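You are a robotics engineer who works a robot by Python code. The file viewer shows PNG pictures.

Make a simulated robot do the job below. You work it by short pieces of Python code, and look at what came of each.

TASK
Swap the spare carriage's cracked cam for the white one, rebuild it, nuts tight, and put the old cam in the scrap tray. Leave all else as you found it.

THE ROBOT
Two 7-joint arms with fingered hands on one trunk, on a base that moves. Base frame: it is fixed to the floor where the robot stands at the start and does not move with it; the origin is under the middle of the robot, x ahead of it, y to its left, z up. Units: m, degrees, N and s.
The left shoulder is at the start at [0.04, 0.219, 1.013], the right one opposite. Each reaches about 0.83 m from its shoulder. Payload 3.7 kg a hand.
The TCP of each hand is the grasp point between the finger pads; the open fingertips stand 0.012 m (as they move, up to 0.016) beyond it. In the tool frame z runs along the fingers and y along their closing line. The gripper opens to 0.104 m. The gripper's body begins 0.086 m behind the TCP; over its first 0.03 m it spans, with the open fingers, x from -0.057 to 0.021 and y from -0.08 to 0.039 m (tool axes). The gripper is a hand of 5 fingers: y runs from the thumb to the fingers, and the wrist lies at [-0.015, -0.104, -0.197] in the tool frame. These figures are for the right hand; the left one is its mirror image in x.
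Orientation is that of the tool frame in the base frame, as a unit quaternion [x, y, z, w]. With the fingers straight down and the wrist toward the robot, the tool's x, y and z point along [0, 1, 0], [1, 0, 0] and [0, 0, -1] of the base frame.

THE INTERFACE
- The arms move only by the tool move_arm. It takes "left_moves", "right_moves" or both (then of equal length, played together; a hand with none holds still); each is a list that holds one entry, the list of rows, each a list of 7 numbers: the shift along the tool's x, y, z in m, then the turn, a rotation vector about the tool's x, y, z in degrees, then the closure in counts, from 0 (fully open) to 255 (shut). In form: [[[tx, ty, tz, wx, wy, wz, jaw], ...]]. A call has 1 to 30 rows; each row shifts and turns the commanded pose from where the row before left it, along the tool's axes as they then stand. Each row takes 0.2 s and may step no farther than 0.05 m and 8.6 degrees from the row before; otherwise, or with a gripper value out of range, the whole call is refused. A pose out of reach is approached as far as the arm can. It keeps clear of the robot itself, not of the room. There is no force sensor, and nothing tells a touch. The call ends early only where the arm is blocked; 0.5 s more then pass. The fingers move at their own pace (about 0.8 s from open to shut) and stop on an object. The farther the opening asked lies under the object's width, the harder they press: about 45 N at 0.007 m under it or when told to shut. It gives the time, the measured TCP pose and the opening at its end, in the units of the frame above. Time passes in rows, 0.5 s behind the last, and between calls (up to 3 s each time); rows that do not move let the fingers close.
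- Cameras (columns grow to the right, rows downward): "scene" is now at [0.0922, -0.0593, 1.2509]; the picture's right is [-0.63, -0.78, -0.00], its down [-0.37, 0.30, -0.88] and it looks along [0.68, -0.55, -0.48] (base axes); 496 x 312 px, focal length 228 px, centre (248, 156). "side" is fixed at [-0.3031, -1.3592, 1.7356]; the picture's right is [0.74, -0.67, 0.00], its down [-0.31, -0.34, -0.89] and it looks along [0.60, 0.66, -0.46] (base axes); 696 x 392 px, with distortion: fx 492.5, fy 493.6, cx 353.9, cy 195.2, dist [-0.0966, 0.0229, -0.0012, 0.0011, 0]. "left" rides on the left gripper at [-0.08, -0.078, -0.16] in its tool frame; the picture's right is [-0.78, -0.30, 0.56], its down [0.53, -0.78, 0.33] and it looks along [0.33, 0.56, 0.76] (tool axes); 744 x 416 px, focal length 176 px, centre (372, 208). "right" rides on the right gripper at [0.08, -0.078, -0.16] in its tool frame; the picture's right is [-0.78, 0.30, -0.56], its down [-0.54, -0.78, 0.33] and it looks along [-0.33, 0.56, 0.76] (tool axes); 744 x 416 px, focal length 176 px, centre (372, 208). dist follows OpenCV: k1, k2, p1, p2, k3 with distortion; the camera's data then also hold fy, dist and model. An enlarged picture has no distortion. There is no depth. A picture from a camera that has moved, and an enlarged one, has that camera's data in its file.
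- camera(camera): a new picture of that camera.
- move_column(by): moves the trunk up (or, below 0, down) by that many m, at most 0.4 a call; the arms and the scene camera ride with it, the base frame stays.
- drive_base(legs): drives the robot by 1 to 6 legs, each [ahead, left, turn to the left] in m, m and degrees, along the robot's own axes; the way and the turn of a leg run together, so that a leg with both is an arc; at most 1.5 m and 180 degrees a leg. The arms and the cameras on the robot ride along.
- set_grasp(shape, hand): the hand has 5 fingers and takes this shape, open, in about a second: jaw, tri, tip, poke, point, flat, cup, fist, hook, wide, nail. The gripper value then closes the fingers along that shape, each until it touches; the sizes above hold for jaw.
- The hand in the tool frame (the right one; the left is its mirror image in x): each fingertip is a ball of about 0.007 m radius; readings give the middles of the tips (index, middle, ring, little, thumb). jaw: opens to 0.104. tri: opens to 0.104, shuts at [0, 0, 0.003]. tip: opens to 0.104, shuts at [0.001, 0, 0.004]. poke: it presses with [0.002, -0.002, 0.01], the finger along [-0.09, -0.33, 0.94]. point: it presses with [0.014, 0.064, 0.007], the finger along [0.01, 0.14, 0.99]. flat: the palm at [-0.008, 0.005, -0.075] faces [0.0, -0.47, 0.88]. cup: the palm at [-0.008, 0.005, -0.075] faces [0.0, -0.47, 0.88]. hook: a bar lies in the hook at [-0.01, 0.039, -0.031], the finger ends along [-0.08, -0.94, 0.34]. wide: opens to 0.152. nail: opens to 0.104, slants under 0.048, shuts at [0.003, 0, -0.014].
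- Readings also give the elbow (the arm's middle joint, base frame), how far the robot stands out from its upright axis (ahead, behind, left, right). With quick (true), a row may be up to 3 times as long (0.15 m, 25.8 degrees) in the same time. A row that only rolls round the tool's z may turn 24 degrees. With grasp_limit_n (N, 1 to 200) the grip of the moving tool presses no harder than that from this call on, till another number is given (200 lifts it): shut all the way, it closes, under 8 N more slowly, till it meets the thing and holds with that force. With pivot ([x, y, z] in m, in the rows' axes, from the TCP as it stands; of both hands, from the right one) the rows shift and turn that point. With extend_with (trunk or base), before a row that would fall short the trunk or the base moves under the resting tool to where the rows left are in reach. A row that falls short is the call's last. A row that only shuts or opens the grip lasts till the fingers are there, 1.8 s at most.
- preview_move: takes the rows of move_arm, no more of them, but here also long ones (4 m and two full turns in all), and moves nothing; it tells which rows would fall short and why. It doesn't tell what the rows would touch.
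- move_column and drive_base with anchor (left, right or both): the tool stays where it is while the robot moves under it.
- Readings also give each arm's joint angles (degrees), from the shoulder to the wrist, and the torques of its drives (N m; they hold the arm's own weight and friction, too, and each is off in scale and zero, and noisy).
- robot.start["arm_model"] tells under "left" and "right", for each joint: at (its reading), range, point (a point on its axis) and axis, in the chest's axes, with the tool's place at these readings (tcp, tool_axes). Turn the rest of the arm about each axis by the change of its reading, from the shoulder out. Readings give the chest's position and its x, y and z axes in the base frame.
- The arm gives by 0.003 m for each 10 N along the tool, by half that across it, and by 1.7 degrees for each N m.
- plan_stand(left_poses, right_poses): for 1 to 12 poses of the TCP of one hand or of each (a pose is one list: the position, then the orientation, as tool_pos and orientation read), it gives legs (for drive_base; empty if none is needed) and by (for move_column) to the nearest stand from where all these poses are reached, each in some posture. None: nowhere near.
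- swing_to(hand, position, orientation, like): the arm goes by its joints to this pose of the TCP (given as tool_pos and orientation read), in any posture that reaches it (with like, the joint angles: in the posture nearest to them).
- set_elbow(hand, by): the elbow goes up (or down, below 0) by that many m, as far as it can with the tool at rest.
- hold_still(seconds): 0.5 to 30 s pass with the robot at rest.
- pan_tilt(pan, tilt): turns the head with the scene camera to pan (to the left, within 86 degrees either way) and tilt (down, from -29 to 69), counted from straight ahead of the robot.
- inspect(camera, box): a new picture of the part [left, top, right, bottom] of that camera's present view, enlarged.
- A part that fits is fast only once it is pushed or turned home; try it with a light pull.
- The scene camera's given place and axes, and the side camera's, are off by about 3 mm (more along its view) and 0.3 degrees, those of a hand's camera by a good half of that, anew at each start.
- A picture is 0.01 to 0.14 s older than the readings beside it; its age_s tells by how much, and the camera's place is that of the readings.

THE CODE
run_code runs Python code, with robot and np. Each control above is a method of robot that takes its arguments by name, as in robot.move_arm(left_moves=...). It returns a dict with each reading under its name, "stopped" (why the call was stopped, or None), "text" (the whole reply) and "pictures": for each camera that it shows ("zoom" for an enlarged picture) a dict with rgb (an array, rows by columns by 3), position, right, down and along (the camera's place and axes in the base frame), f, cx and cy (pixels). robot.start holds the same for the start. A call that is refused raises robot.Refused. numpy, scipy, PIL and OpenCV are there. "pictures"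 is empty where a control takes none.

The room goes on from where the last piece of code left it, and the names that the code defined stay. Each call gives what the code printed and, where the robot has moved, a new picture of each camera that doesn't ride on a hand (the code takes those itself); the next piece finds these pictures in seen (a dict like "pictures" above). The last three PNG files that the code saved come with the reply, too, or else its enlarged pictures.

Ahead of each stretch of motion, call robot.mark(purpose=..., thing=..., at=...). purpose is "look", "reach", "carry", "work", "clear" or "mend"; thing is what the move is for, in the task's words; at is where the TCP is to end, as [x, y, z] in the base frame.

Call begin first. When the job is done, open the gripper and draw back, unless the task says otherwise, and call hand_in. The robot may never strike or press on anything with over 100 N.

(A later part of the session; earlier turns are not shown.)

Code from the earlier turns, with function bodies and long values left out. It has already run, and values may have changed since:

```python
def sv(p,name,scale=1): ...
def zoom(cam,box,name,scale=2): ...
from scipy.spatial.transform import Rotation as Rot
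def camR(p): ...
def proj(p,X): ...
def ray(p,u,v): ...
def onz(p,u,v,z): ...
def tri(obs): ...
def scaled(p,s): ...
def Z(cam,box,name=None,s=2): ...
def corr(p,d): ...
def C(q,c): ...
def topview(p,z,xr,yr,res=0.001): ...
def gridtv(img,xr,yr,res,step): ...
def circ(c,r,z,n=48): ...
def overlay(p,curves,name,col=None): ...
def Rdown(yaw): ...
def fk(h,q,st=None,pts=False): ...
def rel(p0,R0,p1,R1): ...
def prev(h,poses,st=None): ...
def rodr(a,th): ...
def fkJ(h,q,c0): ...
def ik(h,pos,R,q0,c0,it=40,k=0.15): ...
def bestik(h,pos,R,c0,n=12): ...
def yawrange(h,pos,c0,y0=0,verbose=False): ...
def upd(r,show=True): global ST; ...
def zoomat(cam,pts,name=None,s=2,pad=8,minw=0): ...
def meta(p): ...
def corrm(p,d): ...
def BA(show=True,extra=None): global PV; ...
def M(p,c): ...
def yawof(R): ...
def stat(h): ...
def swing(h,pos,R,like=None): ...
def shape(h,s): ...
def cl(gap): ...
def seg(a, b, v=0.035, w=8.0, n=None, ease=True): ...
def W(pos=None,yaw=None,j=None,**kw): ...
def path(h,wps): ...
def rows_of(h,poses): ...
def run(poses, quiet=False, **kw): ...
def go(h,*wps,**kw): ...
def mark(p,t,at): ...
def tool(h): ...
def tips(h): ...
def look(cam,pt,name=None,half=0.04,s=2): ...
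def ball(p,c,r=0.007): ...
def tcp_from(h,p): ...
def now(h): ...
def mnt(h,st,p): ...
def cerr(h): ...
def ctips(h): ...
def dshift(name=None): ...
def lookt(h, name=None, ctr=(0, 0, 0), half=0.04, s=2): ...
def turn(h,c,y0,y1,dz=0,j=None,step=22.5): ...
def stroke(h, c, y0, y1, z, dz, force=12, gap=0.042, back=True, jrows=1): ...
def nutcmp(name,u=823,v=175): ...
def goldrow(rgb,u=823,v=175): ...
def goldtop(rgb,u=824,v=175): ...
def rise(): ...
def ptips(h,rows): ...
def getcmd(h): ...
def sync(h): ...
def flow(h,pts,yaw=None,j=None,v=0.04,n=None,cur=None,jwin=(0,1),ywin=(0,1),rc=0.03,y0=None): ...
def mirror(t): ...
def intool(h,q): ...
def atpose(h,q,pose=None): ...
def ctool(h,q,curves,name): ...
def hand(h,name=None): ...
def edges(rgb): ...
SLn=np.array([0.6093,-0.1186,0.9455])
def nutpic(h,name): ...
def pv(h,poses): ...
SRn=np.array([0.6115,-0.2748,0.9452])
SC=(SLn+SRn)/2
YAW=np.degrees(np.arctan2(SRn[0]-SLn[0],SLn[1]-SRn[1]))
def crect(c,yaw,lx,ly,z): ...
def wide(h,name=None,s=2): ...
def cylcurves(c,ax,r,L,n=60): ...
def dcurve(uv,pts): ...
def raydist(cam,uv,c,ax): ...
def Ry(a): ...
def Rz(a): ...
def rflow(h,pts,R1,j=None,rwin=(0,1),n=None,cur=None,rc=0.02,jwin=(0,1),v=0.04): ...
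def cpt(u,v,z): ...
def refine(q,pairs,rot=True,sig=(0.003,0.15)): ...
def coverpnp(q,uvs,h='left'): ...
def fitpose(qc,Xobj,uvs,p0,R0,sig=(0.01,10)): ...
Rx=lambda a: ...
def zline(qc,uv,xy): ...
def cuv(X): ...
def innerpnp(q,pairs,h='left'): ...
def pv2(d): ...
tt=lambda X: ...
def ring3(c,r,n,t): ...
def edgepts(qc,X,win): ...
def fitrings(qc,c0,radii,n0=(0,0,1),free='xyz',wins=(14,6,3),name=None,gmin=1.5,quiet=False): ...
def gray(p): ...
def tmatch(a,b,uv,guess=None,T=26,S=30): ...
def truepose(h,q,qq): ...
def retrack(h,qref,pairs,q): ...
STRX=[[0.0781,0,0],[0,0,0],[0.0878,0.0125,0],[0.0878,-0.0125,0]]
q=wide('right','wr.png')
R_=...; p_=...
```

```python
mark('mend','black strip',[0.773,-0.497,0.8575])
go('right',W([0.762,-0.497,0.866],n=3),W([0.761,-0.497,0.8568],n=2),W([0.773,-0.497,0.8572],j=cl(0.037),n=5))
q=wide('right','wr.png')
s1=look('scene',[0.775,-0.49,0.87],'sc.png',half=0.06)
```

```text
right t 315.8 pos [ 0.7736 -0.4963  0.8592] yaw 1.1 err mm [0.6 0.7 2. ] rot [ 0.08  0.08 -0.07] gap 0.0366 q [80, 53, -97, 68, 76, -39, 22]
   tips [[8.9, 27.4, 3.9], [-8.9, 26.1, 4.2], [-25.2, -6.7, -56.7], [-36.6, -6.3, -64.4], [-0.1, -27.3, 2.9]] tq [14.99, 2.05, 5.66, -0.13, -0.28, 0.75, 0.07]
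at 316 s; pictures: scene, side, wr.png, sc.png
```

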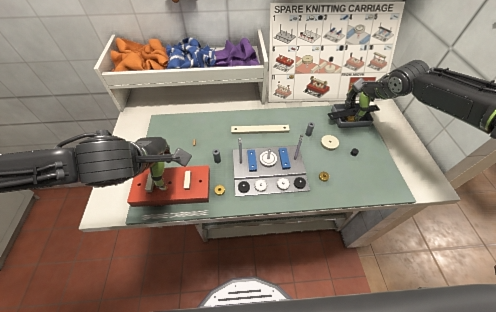

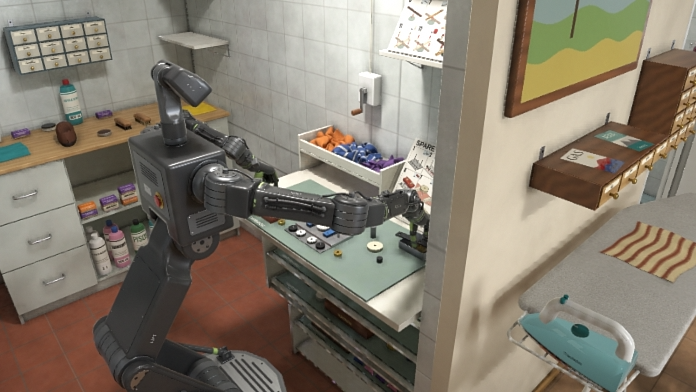

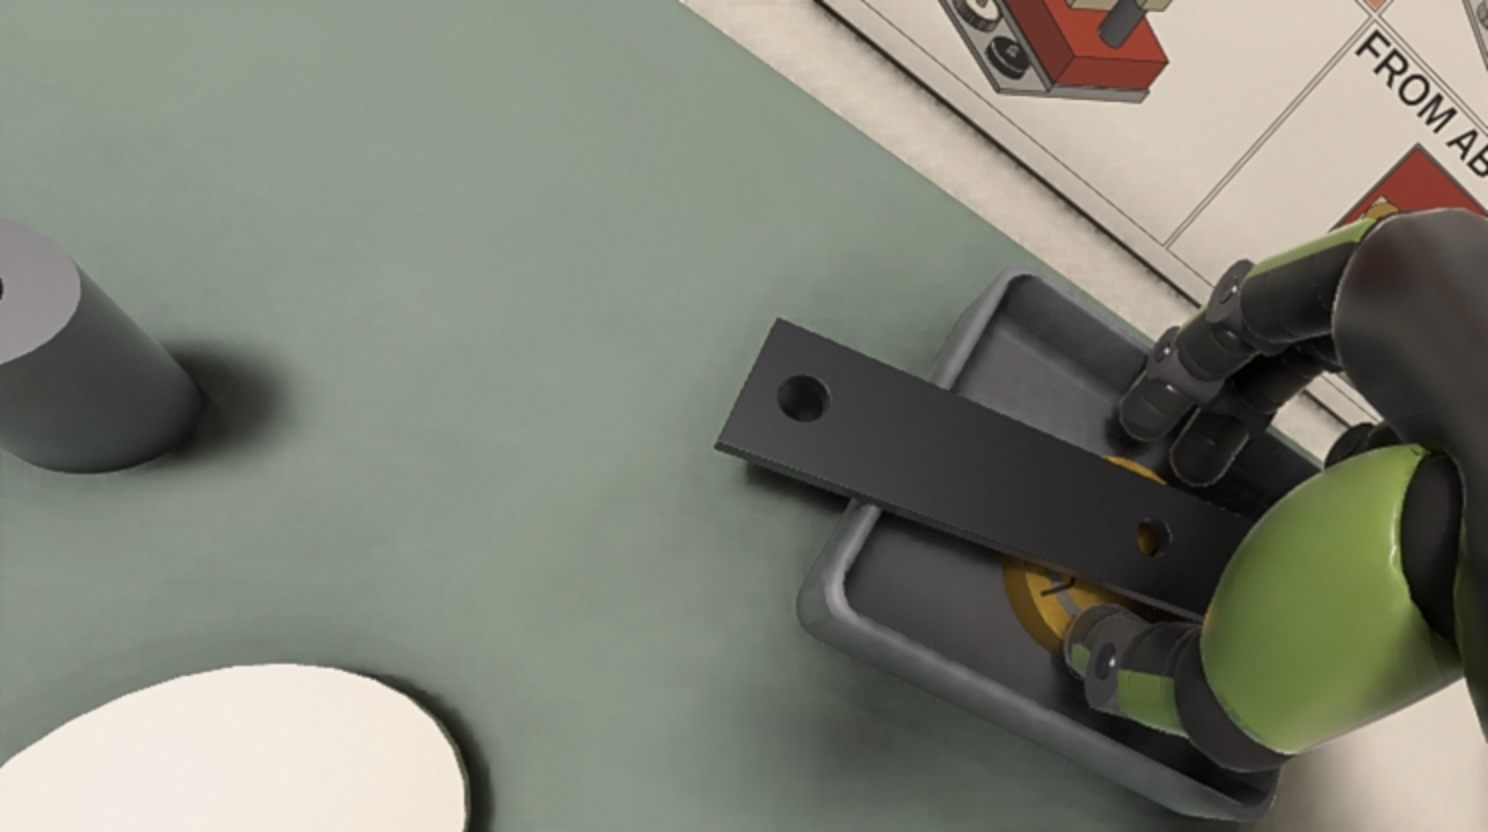

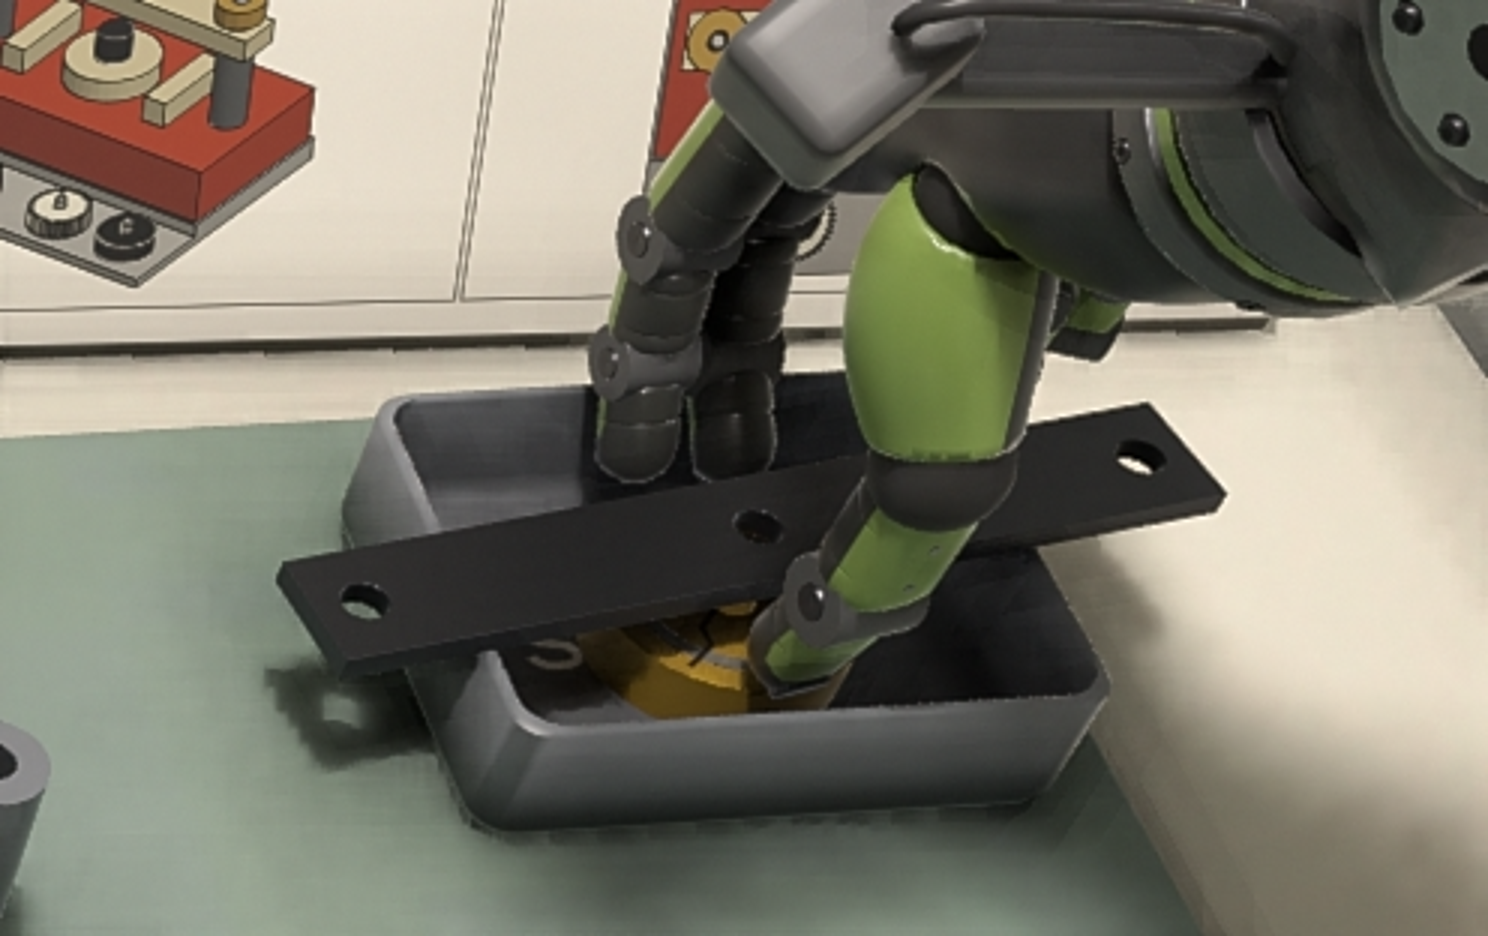

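```python
def holeuv(qc,uv,z,r=0.0045,n0=(0,0,1)):
    d=ray(qc,*uv); c0=qc['position']+d*(z-qc['position'][2])/d[2]
    v=fitrings(qc,c0,[r],n0=n0,free='xyr',wins=(5,3),gmin=0.6,quiet=True); return tuple(proj(qc,v[:3])[0]),r+v[5]
qt=intool('right',q)
a,ra=holeuv(qt,(804,398),-0.005); b,rb=holeuv(qt,(1154,537),-0.005); print(a,ra,b,rb)
for z in (-0.007,-0.005,-0.003):
    A=onz(qt,*a,z);B=onz(qt,*b,z);C=onz(qt,778,318,z);D=onz(qt,716,443,z)
    print(z,'hole dist',np.linalg.norm(A-B).round(4),'width',np.linalg.norm(C-D).round(4),'centre',(B*1000).round(1),'yaw',np.degrees(np.arctan2(*(A-B)[[1,0]])).round(2),'end',np.linalg.norm((C+D)/2-B).round(4))
for z in (-0.007,-0.0053,-0.003):
    A=onz(qt,843.5,342.5,z);B=onz(qt,1162,531,z); print('on cam',z,np.linalg.norm(A-B).round(4))
print('stud half dist',np.linalg.norm(np.array(SLn)-SRn)/2)
```

```text
(np.float64(803.6934751342055), np.float64(398.5125145042356)) 0.004443649669383702 (np.float64(1153.1127181564432), np.float64(536.7367325821665)) 0.004247312978608904
-0.007 hole dist 0.0772 width 0.0257 centre [ 0.7 -4.1 -7. ] yaw -9.18 end 0.0869
-0.005 hole dist 0.0782 width 0.0261 centre [-0.3 -3.2 -5. ] yaw -9.18 end 0.088
-0.003 hole dist 0.0792 width 0.0264 centre [-1.4 -2.2 -3. ] yaw -9.18 end 0.0892
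on cam -0.007 0.0775
on cam -0.0053 0.0784
on cam -0.003 0.0795
stud half dist 0.07810789012641425
at 316 s; pictures: none, as the robot has not moved
```

```python
STRX=[[0.078,0,0],[0,0,0],[0.088,0.013,0],[0.088,-0.013,0]]
def strippose(q,a,b,z0):
    qt=intool('right',q); a,ra=holeuv(qt,a,z0); b,rb=holeuv(qt,b,z0)
    f=lambda z:np.linalg.norm(onz(qt,*a,z)-onz(qt,*b,z))-0.078
    z=z0-f(z0)/((f(z0+0.001)-f(z0))/0.001); A=onz(qt,*a,z);B=onz(qt,*b,z)
    print('uv',np.round(a,1),np.round(b,1),'r',round(ra*1000,2),round(rb*1000,2),'centre',(B*1000).round(1),'yaw',np.degrees(np.arctan2(*(A-B)[[1,0]])).round(2)); return B
mark('mend','black strip',[0.7708,-0.4975,0.8648])
go('right',W([0.7710,-0.4972,0.8648],yaw=10.2,j=cl(0.033),n=2))
q=wide('right','wr.png'); qt=intool('right',q)
print(proj(qt,np.array([[0.078,-0.001,0.0013],[0,-0.001,0.0013]])))
```

```text
right t 316.7 pos [ 0.7707 -0.4996  0.8651] yaw 10.1 err mm [-0.3 -2.4  0.3] rot [-0.06 -0.25 -0.13] gap 0.0318 q [79, 54, -94, 66, 86, -38, 4]
   tips [[8.8, 24.4, 4.4], [-9.1, 23.0, 4.4], [-25.1, -6.6, -55.9], [-35.9, -7.8, -62.3], [-0.1, -21.9, 3.2]] tq [14.53, 2.01, 6.03, -0.08, -0.07, 0.8, 0.09]
[[ 830.33055002  346.54905256]
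 [1139.65872037  532.75618117]]
at 317 s; pictures: scene, side, wr.png
```

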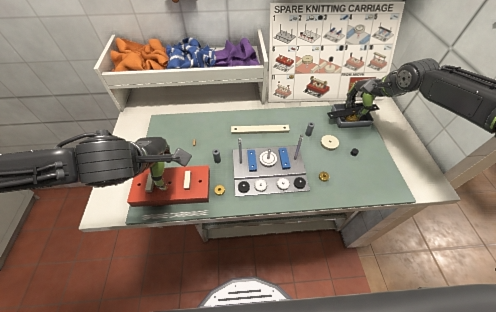

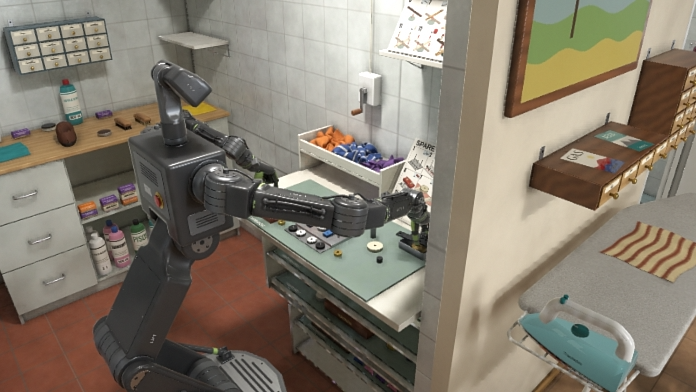

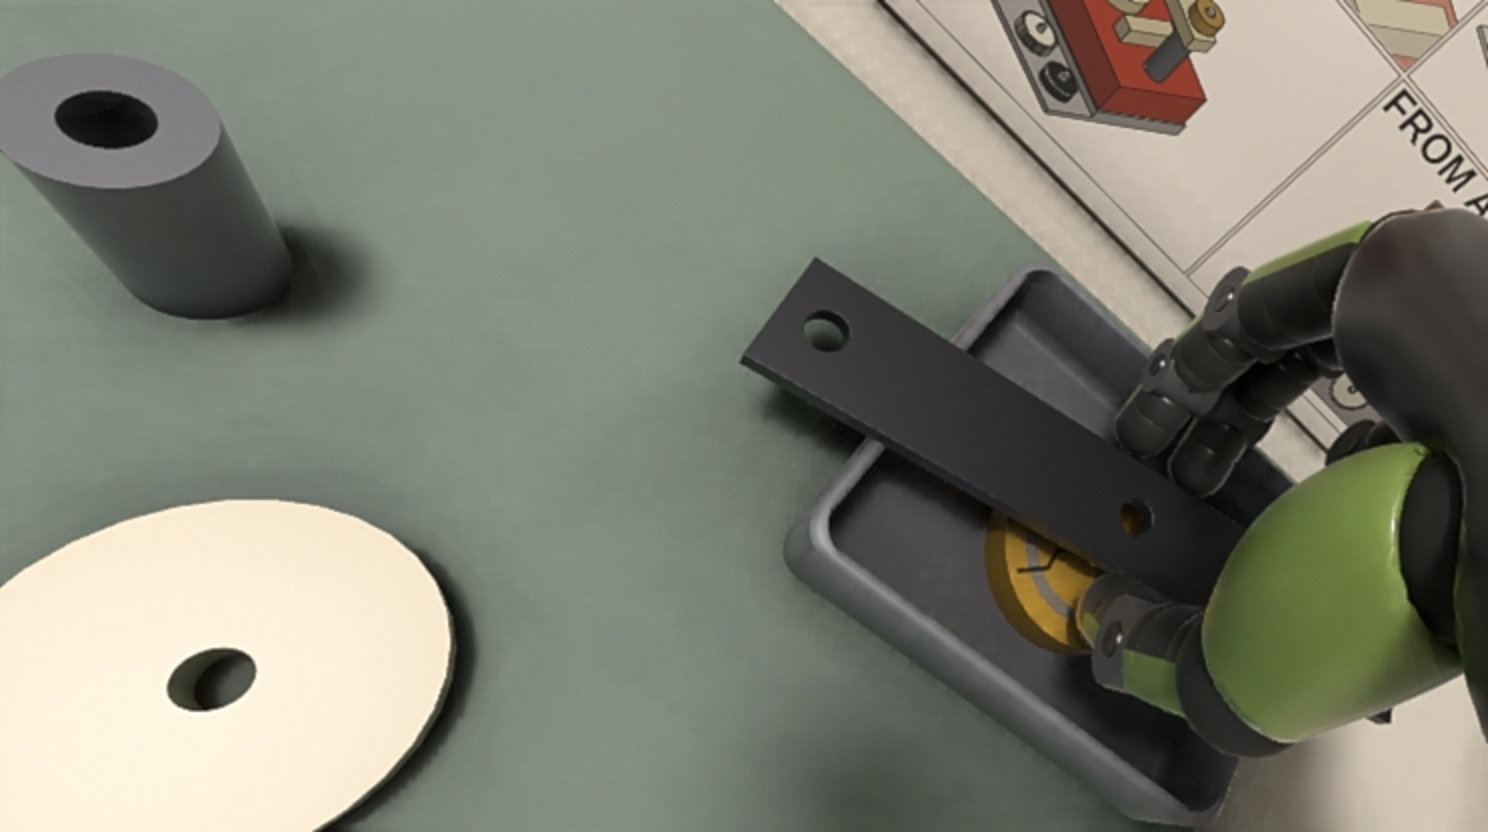

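```python
B=strippose(q,(827,331),(1137,518),0.001)
s1=look('scene',[0.775,-0.49,0.87],'sc.png',half=0.06)
```

```text
uv [827.  331.4] [1136.1  517.3] r 4.36 4.24 centre [2.1 1.9 1.4] yaw -0.31
at 317 s; pictures: sc.png
```

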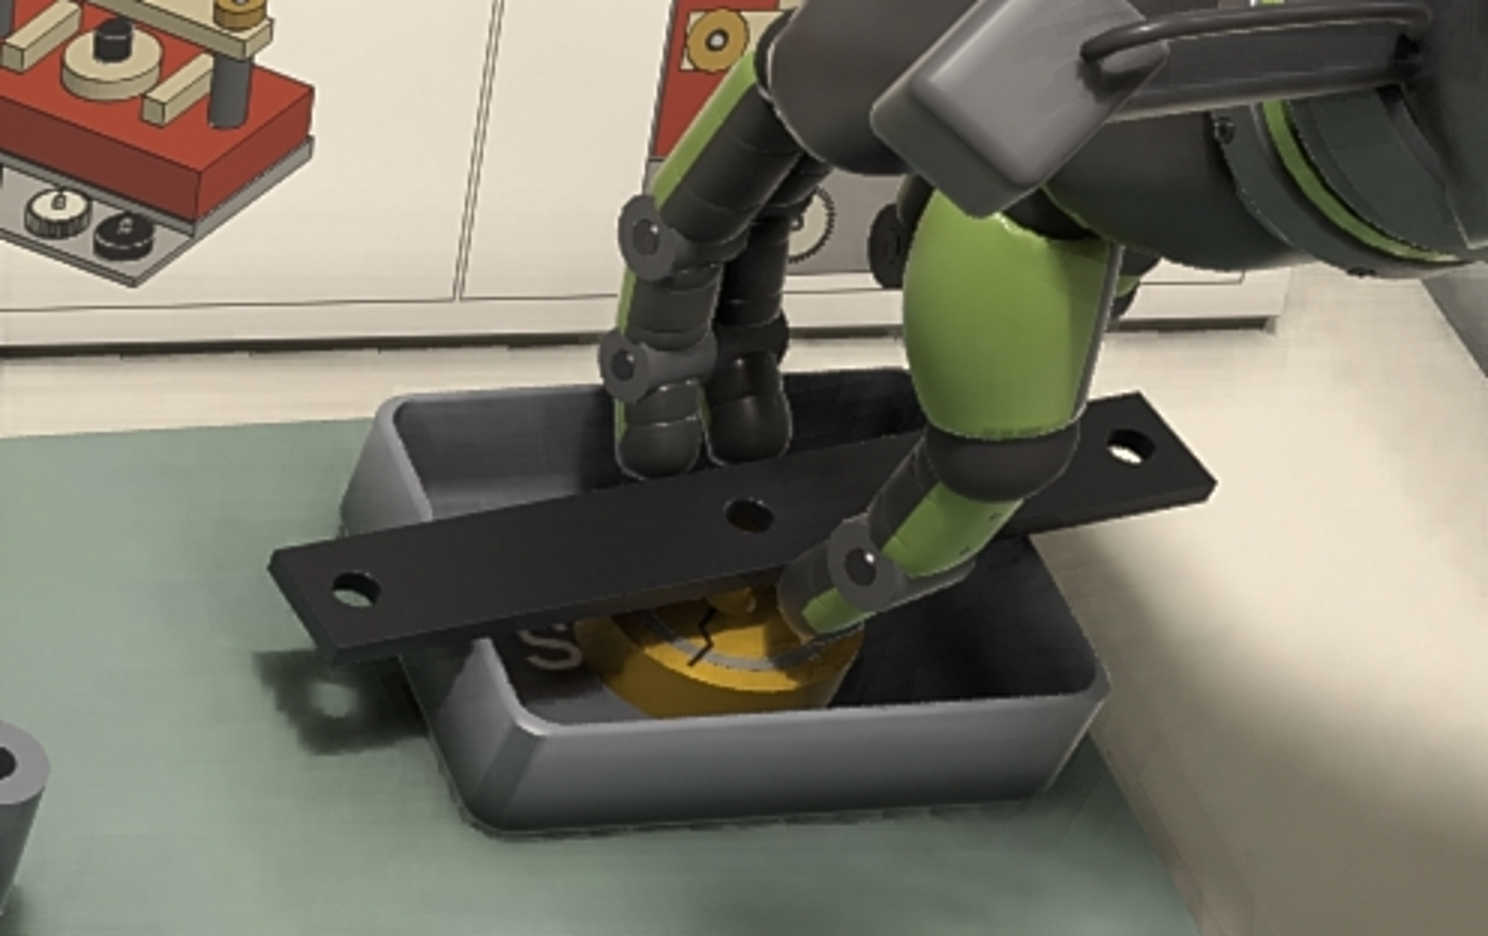

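```python
go('right',W(j=255,n=1),W(n=1),grasp_limit_n=5)
q0=wide('right','wr0.png')
mark('carry','black strip',[0.771,-0.497,0.877])
go('right',W(d=[0,0,0.012],n=2))
q=wide('right','wr.png'); qh=hand('right','hr.png')
```

```text
right t 318.0 pos [ 0.7707 -0.4994  0.8649] yaw 10.0 err mm [-0.3 -2.2  0.1] rot [-0.06 -0.25 -0.22] gap 0.0219 q [79, 54, -94, 66, 86, -38, 4]
   tips [[8.8, 17.6, 4.0], [-7.5, 18.4, 4.7], [-25.0, -6.8, -61.3], [-35.5, -8.6, -67.1], [0.4, -19.1, 3.1]] tq [14.89, 2.08, 6.15, -0.25, -0.04, 0.77, 0.03]
right t 318.8 pos [ 0.7708 -0.4987  0.8754] yaw 10.0 err mm [-0.2 -1.5 -1.4] rot [-0.15 -0.18 -0.22] gap 0.0215 q [80, 55, -93, 67, 86, -40, 5]
   tips [[8.8, 17.6, 4.0], [-7.5, 18.4, 4.7], [-25.3, -5.1, -63.8], [-36.7, -6.9, -68.7], [0.4, -19.1, 3.1]] tq [16.05, 1.83, 6.86, -0.32, 0.07, 0.84, 0.02]
at 319 s; pictures: scene, side, wr0.png, wr.png, hr.png
```

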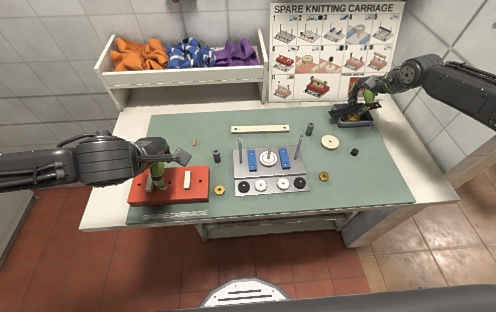

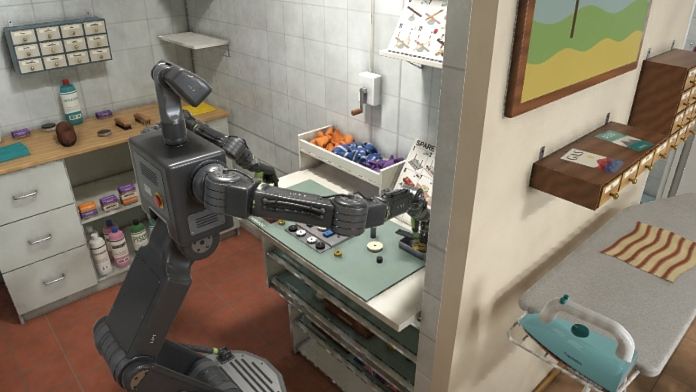

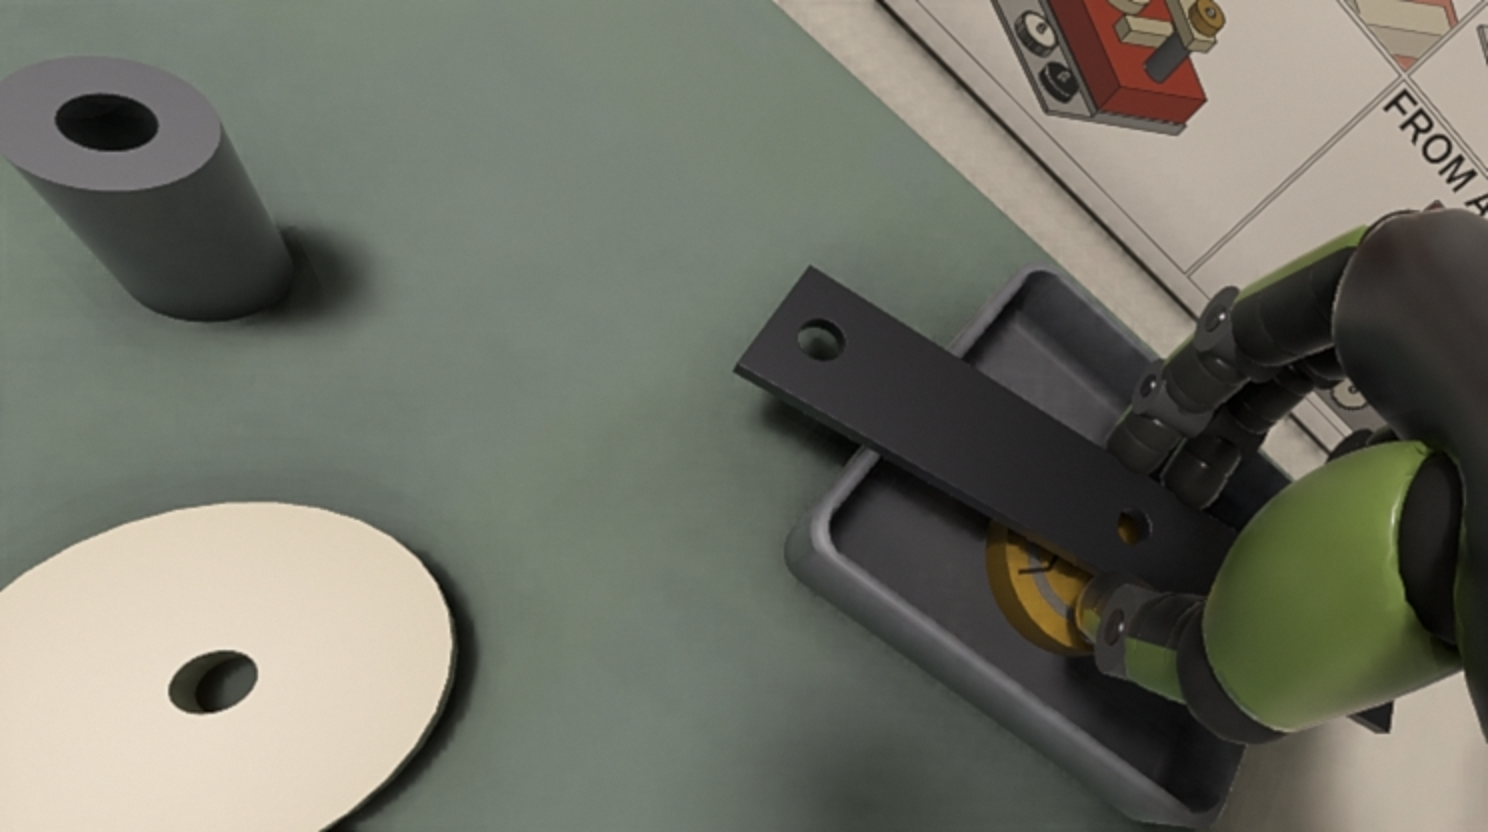

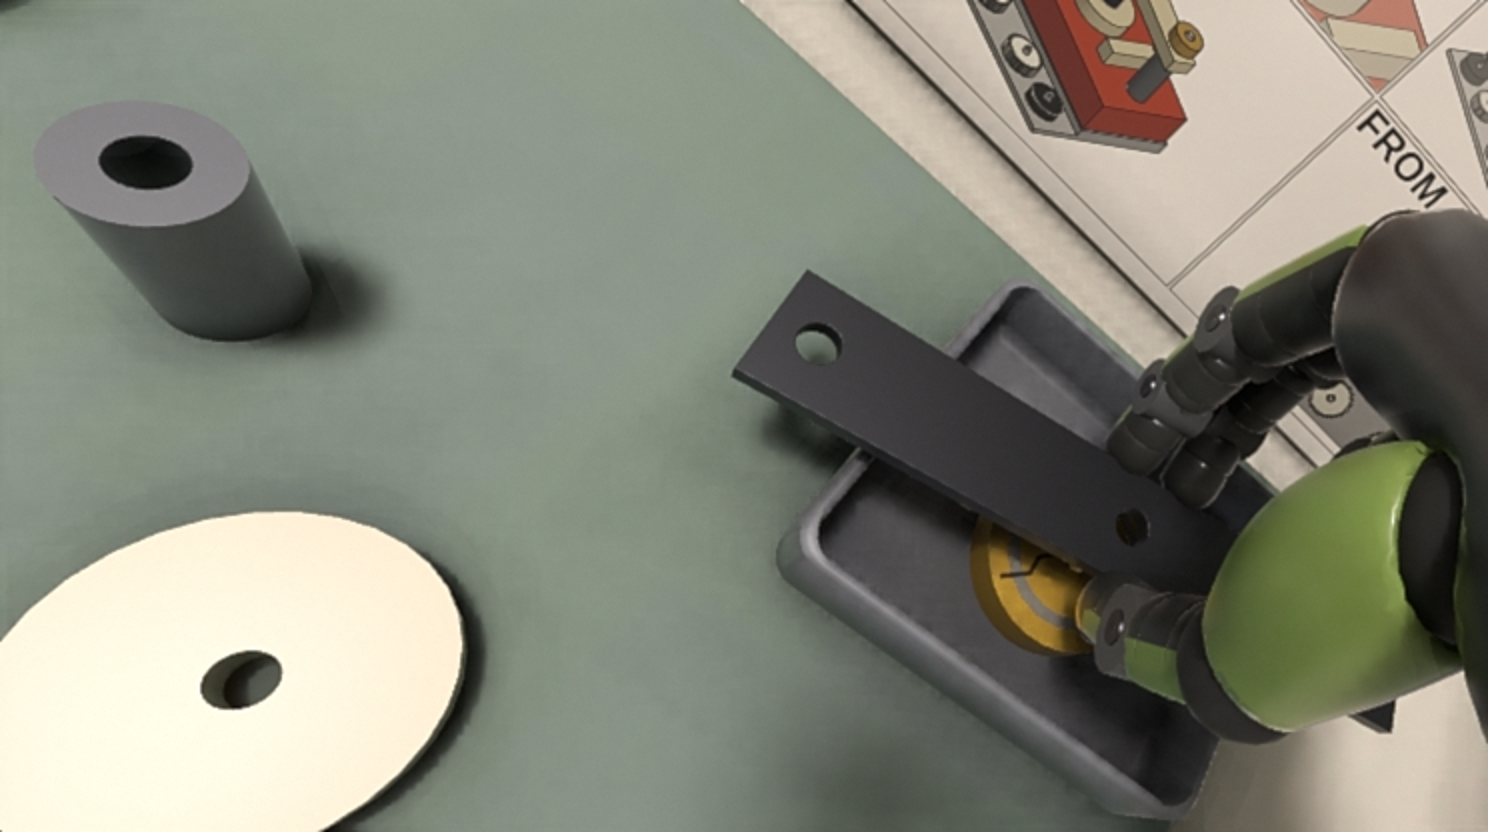

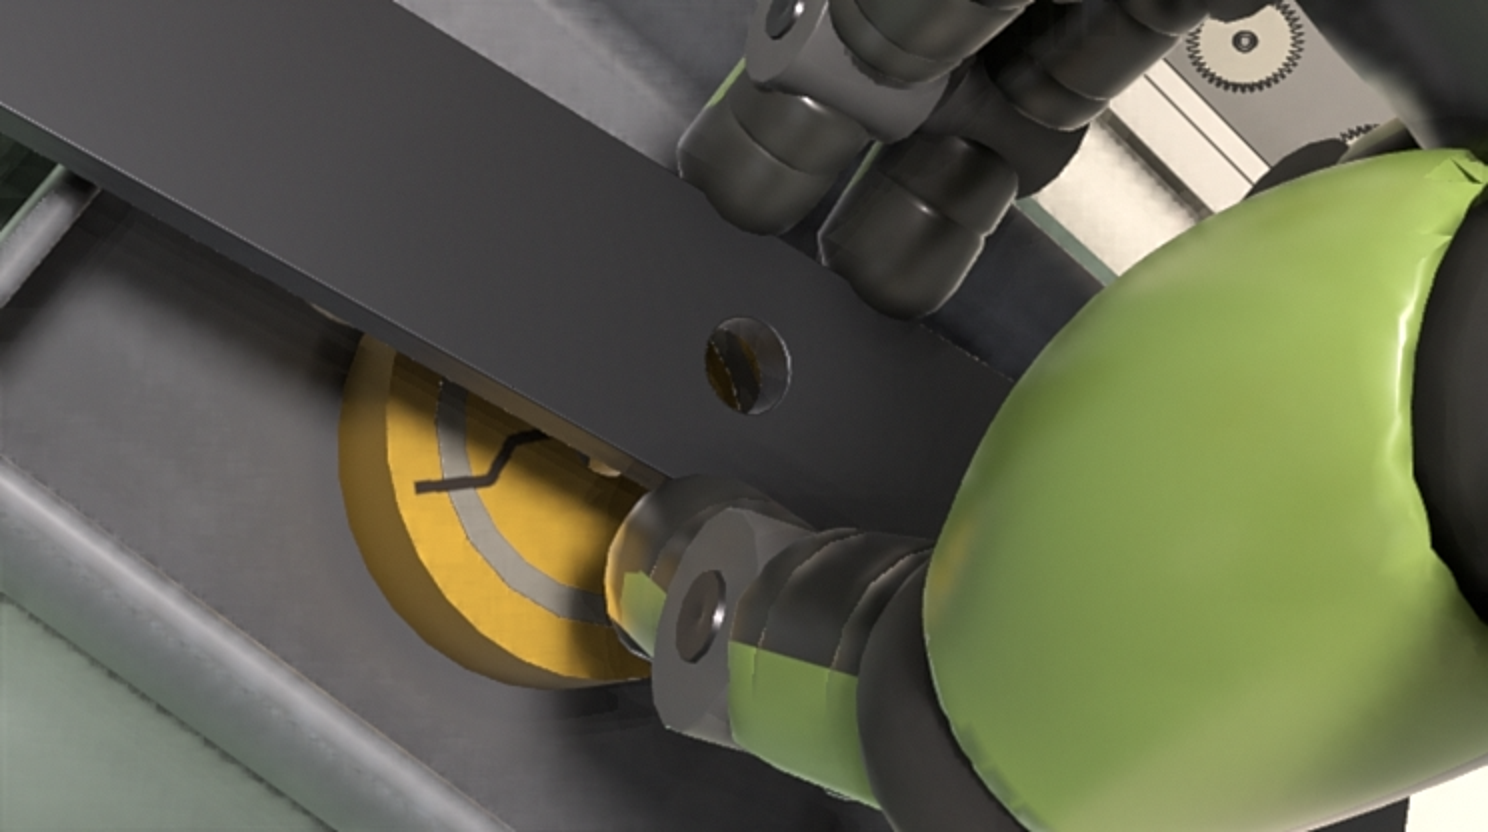

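```python
qt=intool('right',q); a,_=holeuv(qt,(819,343),0.002); b,_=holeuv(qt,(1133,526),0.002)
SP,SR=fitpose(qt,STRX+[[-0.088,-0.013,0]],[a,b,(807,269),(733,372),(1393,730)],np.array([0.002,0,0.0014]),Rot.identity(),sig=(0.003,5))
yw=YAW+SR.as_euler('xyz',degrees=True)[2]
tgt=np.array([SC[0],SC[1],0.9575])-Rdown(yw).apply([SP[0],SP[1],0])
print(yw,tgt)
mark('carry','black strip',tgt.tolist())
ps=flow('right',[[0.768,-0.49,0.905],[0.70,-0.30,0.958],[0.63,-0.21,0.968],[tgt[0],tgt[1],0.966],tgt],yaw=yw,n=17,rc=0.02,ywin=(0.1,0.8))
print(np.round([p[0] for p in ps],3))
if pv('right',ps):
    run({'right':ps})
    q=wide('right','wr.png')
    s1=look('scene',[0.61,-0.197,0.93],'sc.png',half=0.09)
    s2=look('side',[0.61,-0.197,0.93],'sd.png',half=0.07)
```

```text
fit pos [ 0.0019 -0.0002  0.0017] d mm [-0.1 -0.2  0.3] rot [-2.19 -0.96 -0.73] res [-0.3  1.7  1.  -1.1 -0.4  0.   0.1 -1.  -0.5  0.5]
0.09634986306418458 [ 0.6106357 -0.1986371  0.9575   ]
[[ 0.77  -0.495  0.887]
 [ 0.767 -0.488  0.899]
 [ 0.762 -0.474  0.909]
 [ 0.755 -0.454  0.915]
 [ 0.747 -0.432  0.921]
 [ 0.738 -0.408  0.928]
 [ 0.729 -0.382  0.935]
 [ 0.72  -0.356  0.942]
 [ 0.71  -0.329  0.95 ]
 [ 0.7   -0.303  0.957]
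 [ 0.684 -0.28   0.96 ]
 [ 0.668 -0.259  0.963]
 [ 0.653 -0.24   0.965]
 [ 0.64  -0.223  0.967]
 [ 0.627 -0.209  0.967]
 [ 0.615 -0.201  0.966]
 [ 0.611 -0.199  0.958]]
right t 323.2 pos [ 0.6104 -0.1988  0.9571] yaw 0.0 err mm [-0.2 -0.2 -0.4] rot [-0.16 -0.   -0.1 ] gap 0.0001 q [92, 37, -96, 121, 51, -82, 88]
   tips [[8.8, 2.1, 4.5], [-9.7, 4.1, 4.3], [-25.3, -5.1, -63.8], [-36.7, -6.9, -68.7], [0.2, -4.8, 2.4]] tq [13.03, 0.25, 6.06, -0.14, -0.77, 0.08, -0.01]
at 323 s; pictures: scene, side, wr.png, sc.png, sd.png
```

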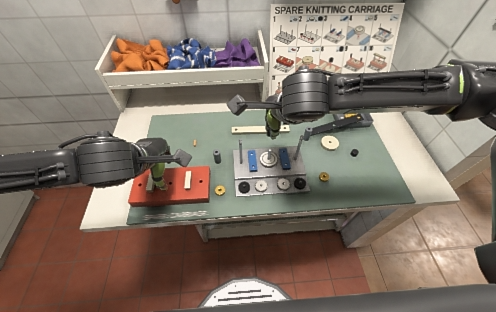

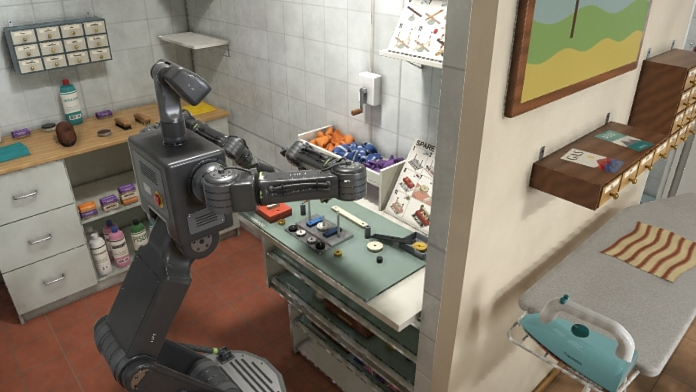

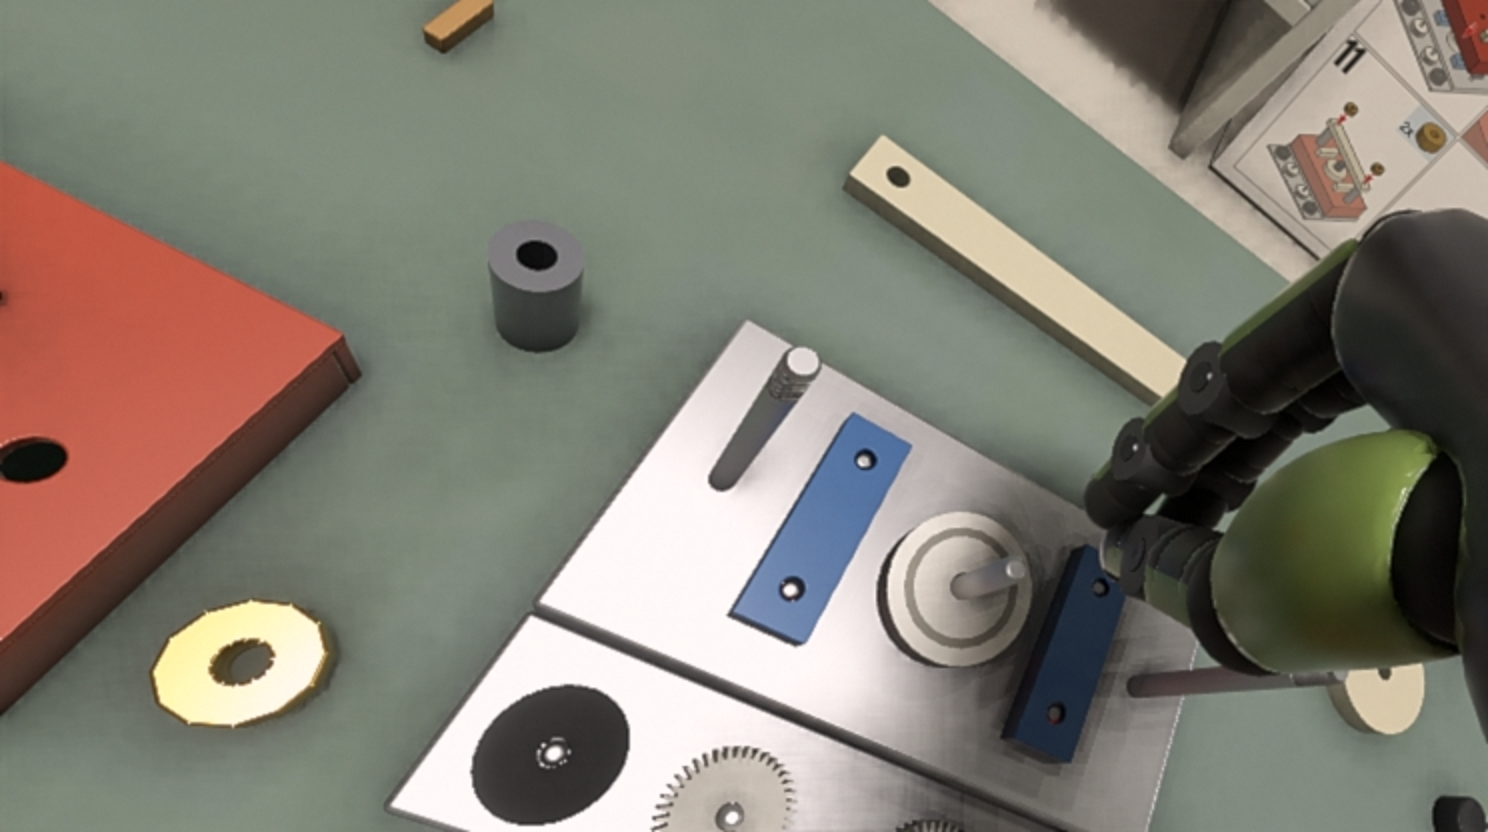

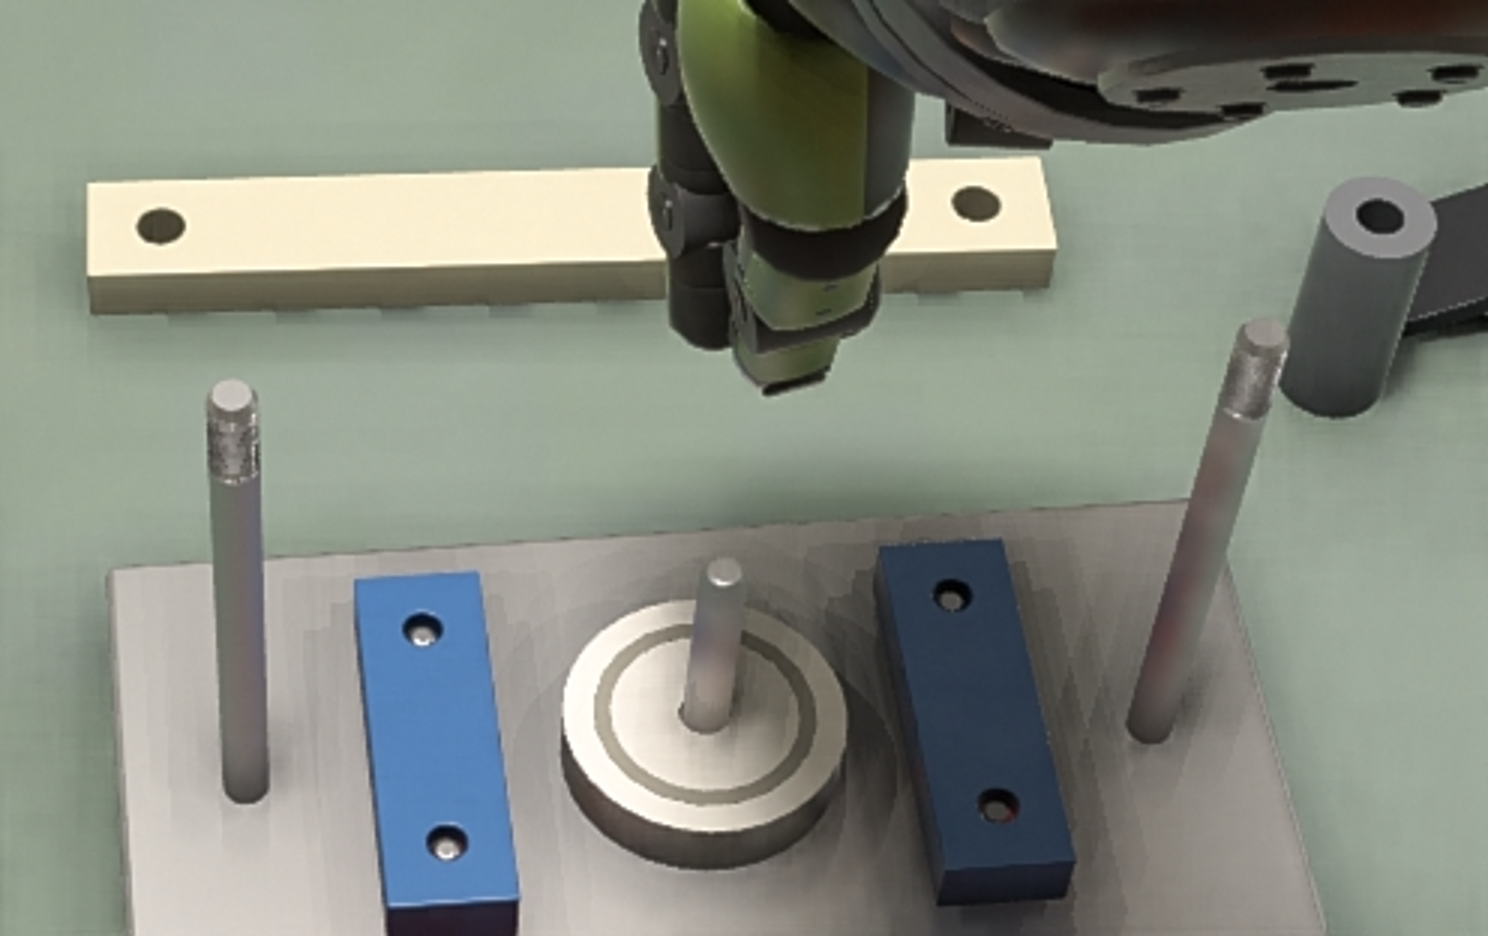

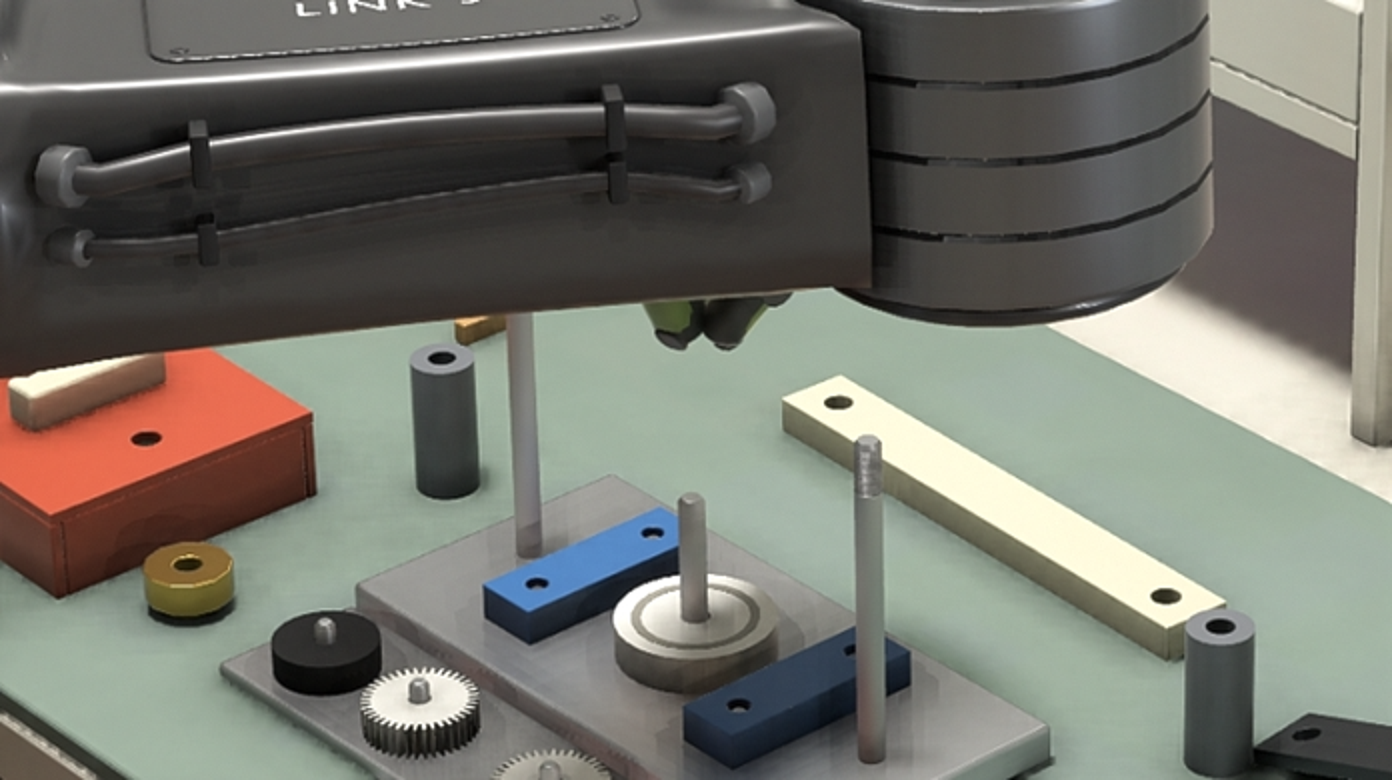

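```python
s1=look('scene',[0.75,-0.43,0.85],'sc.png',half=0.09)
s2=look('side',[0.75,-0.43,0.85],'sd.png',half=0.07)
```

```text
at 323 s; pictures: sc.png, sd.png
```

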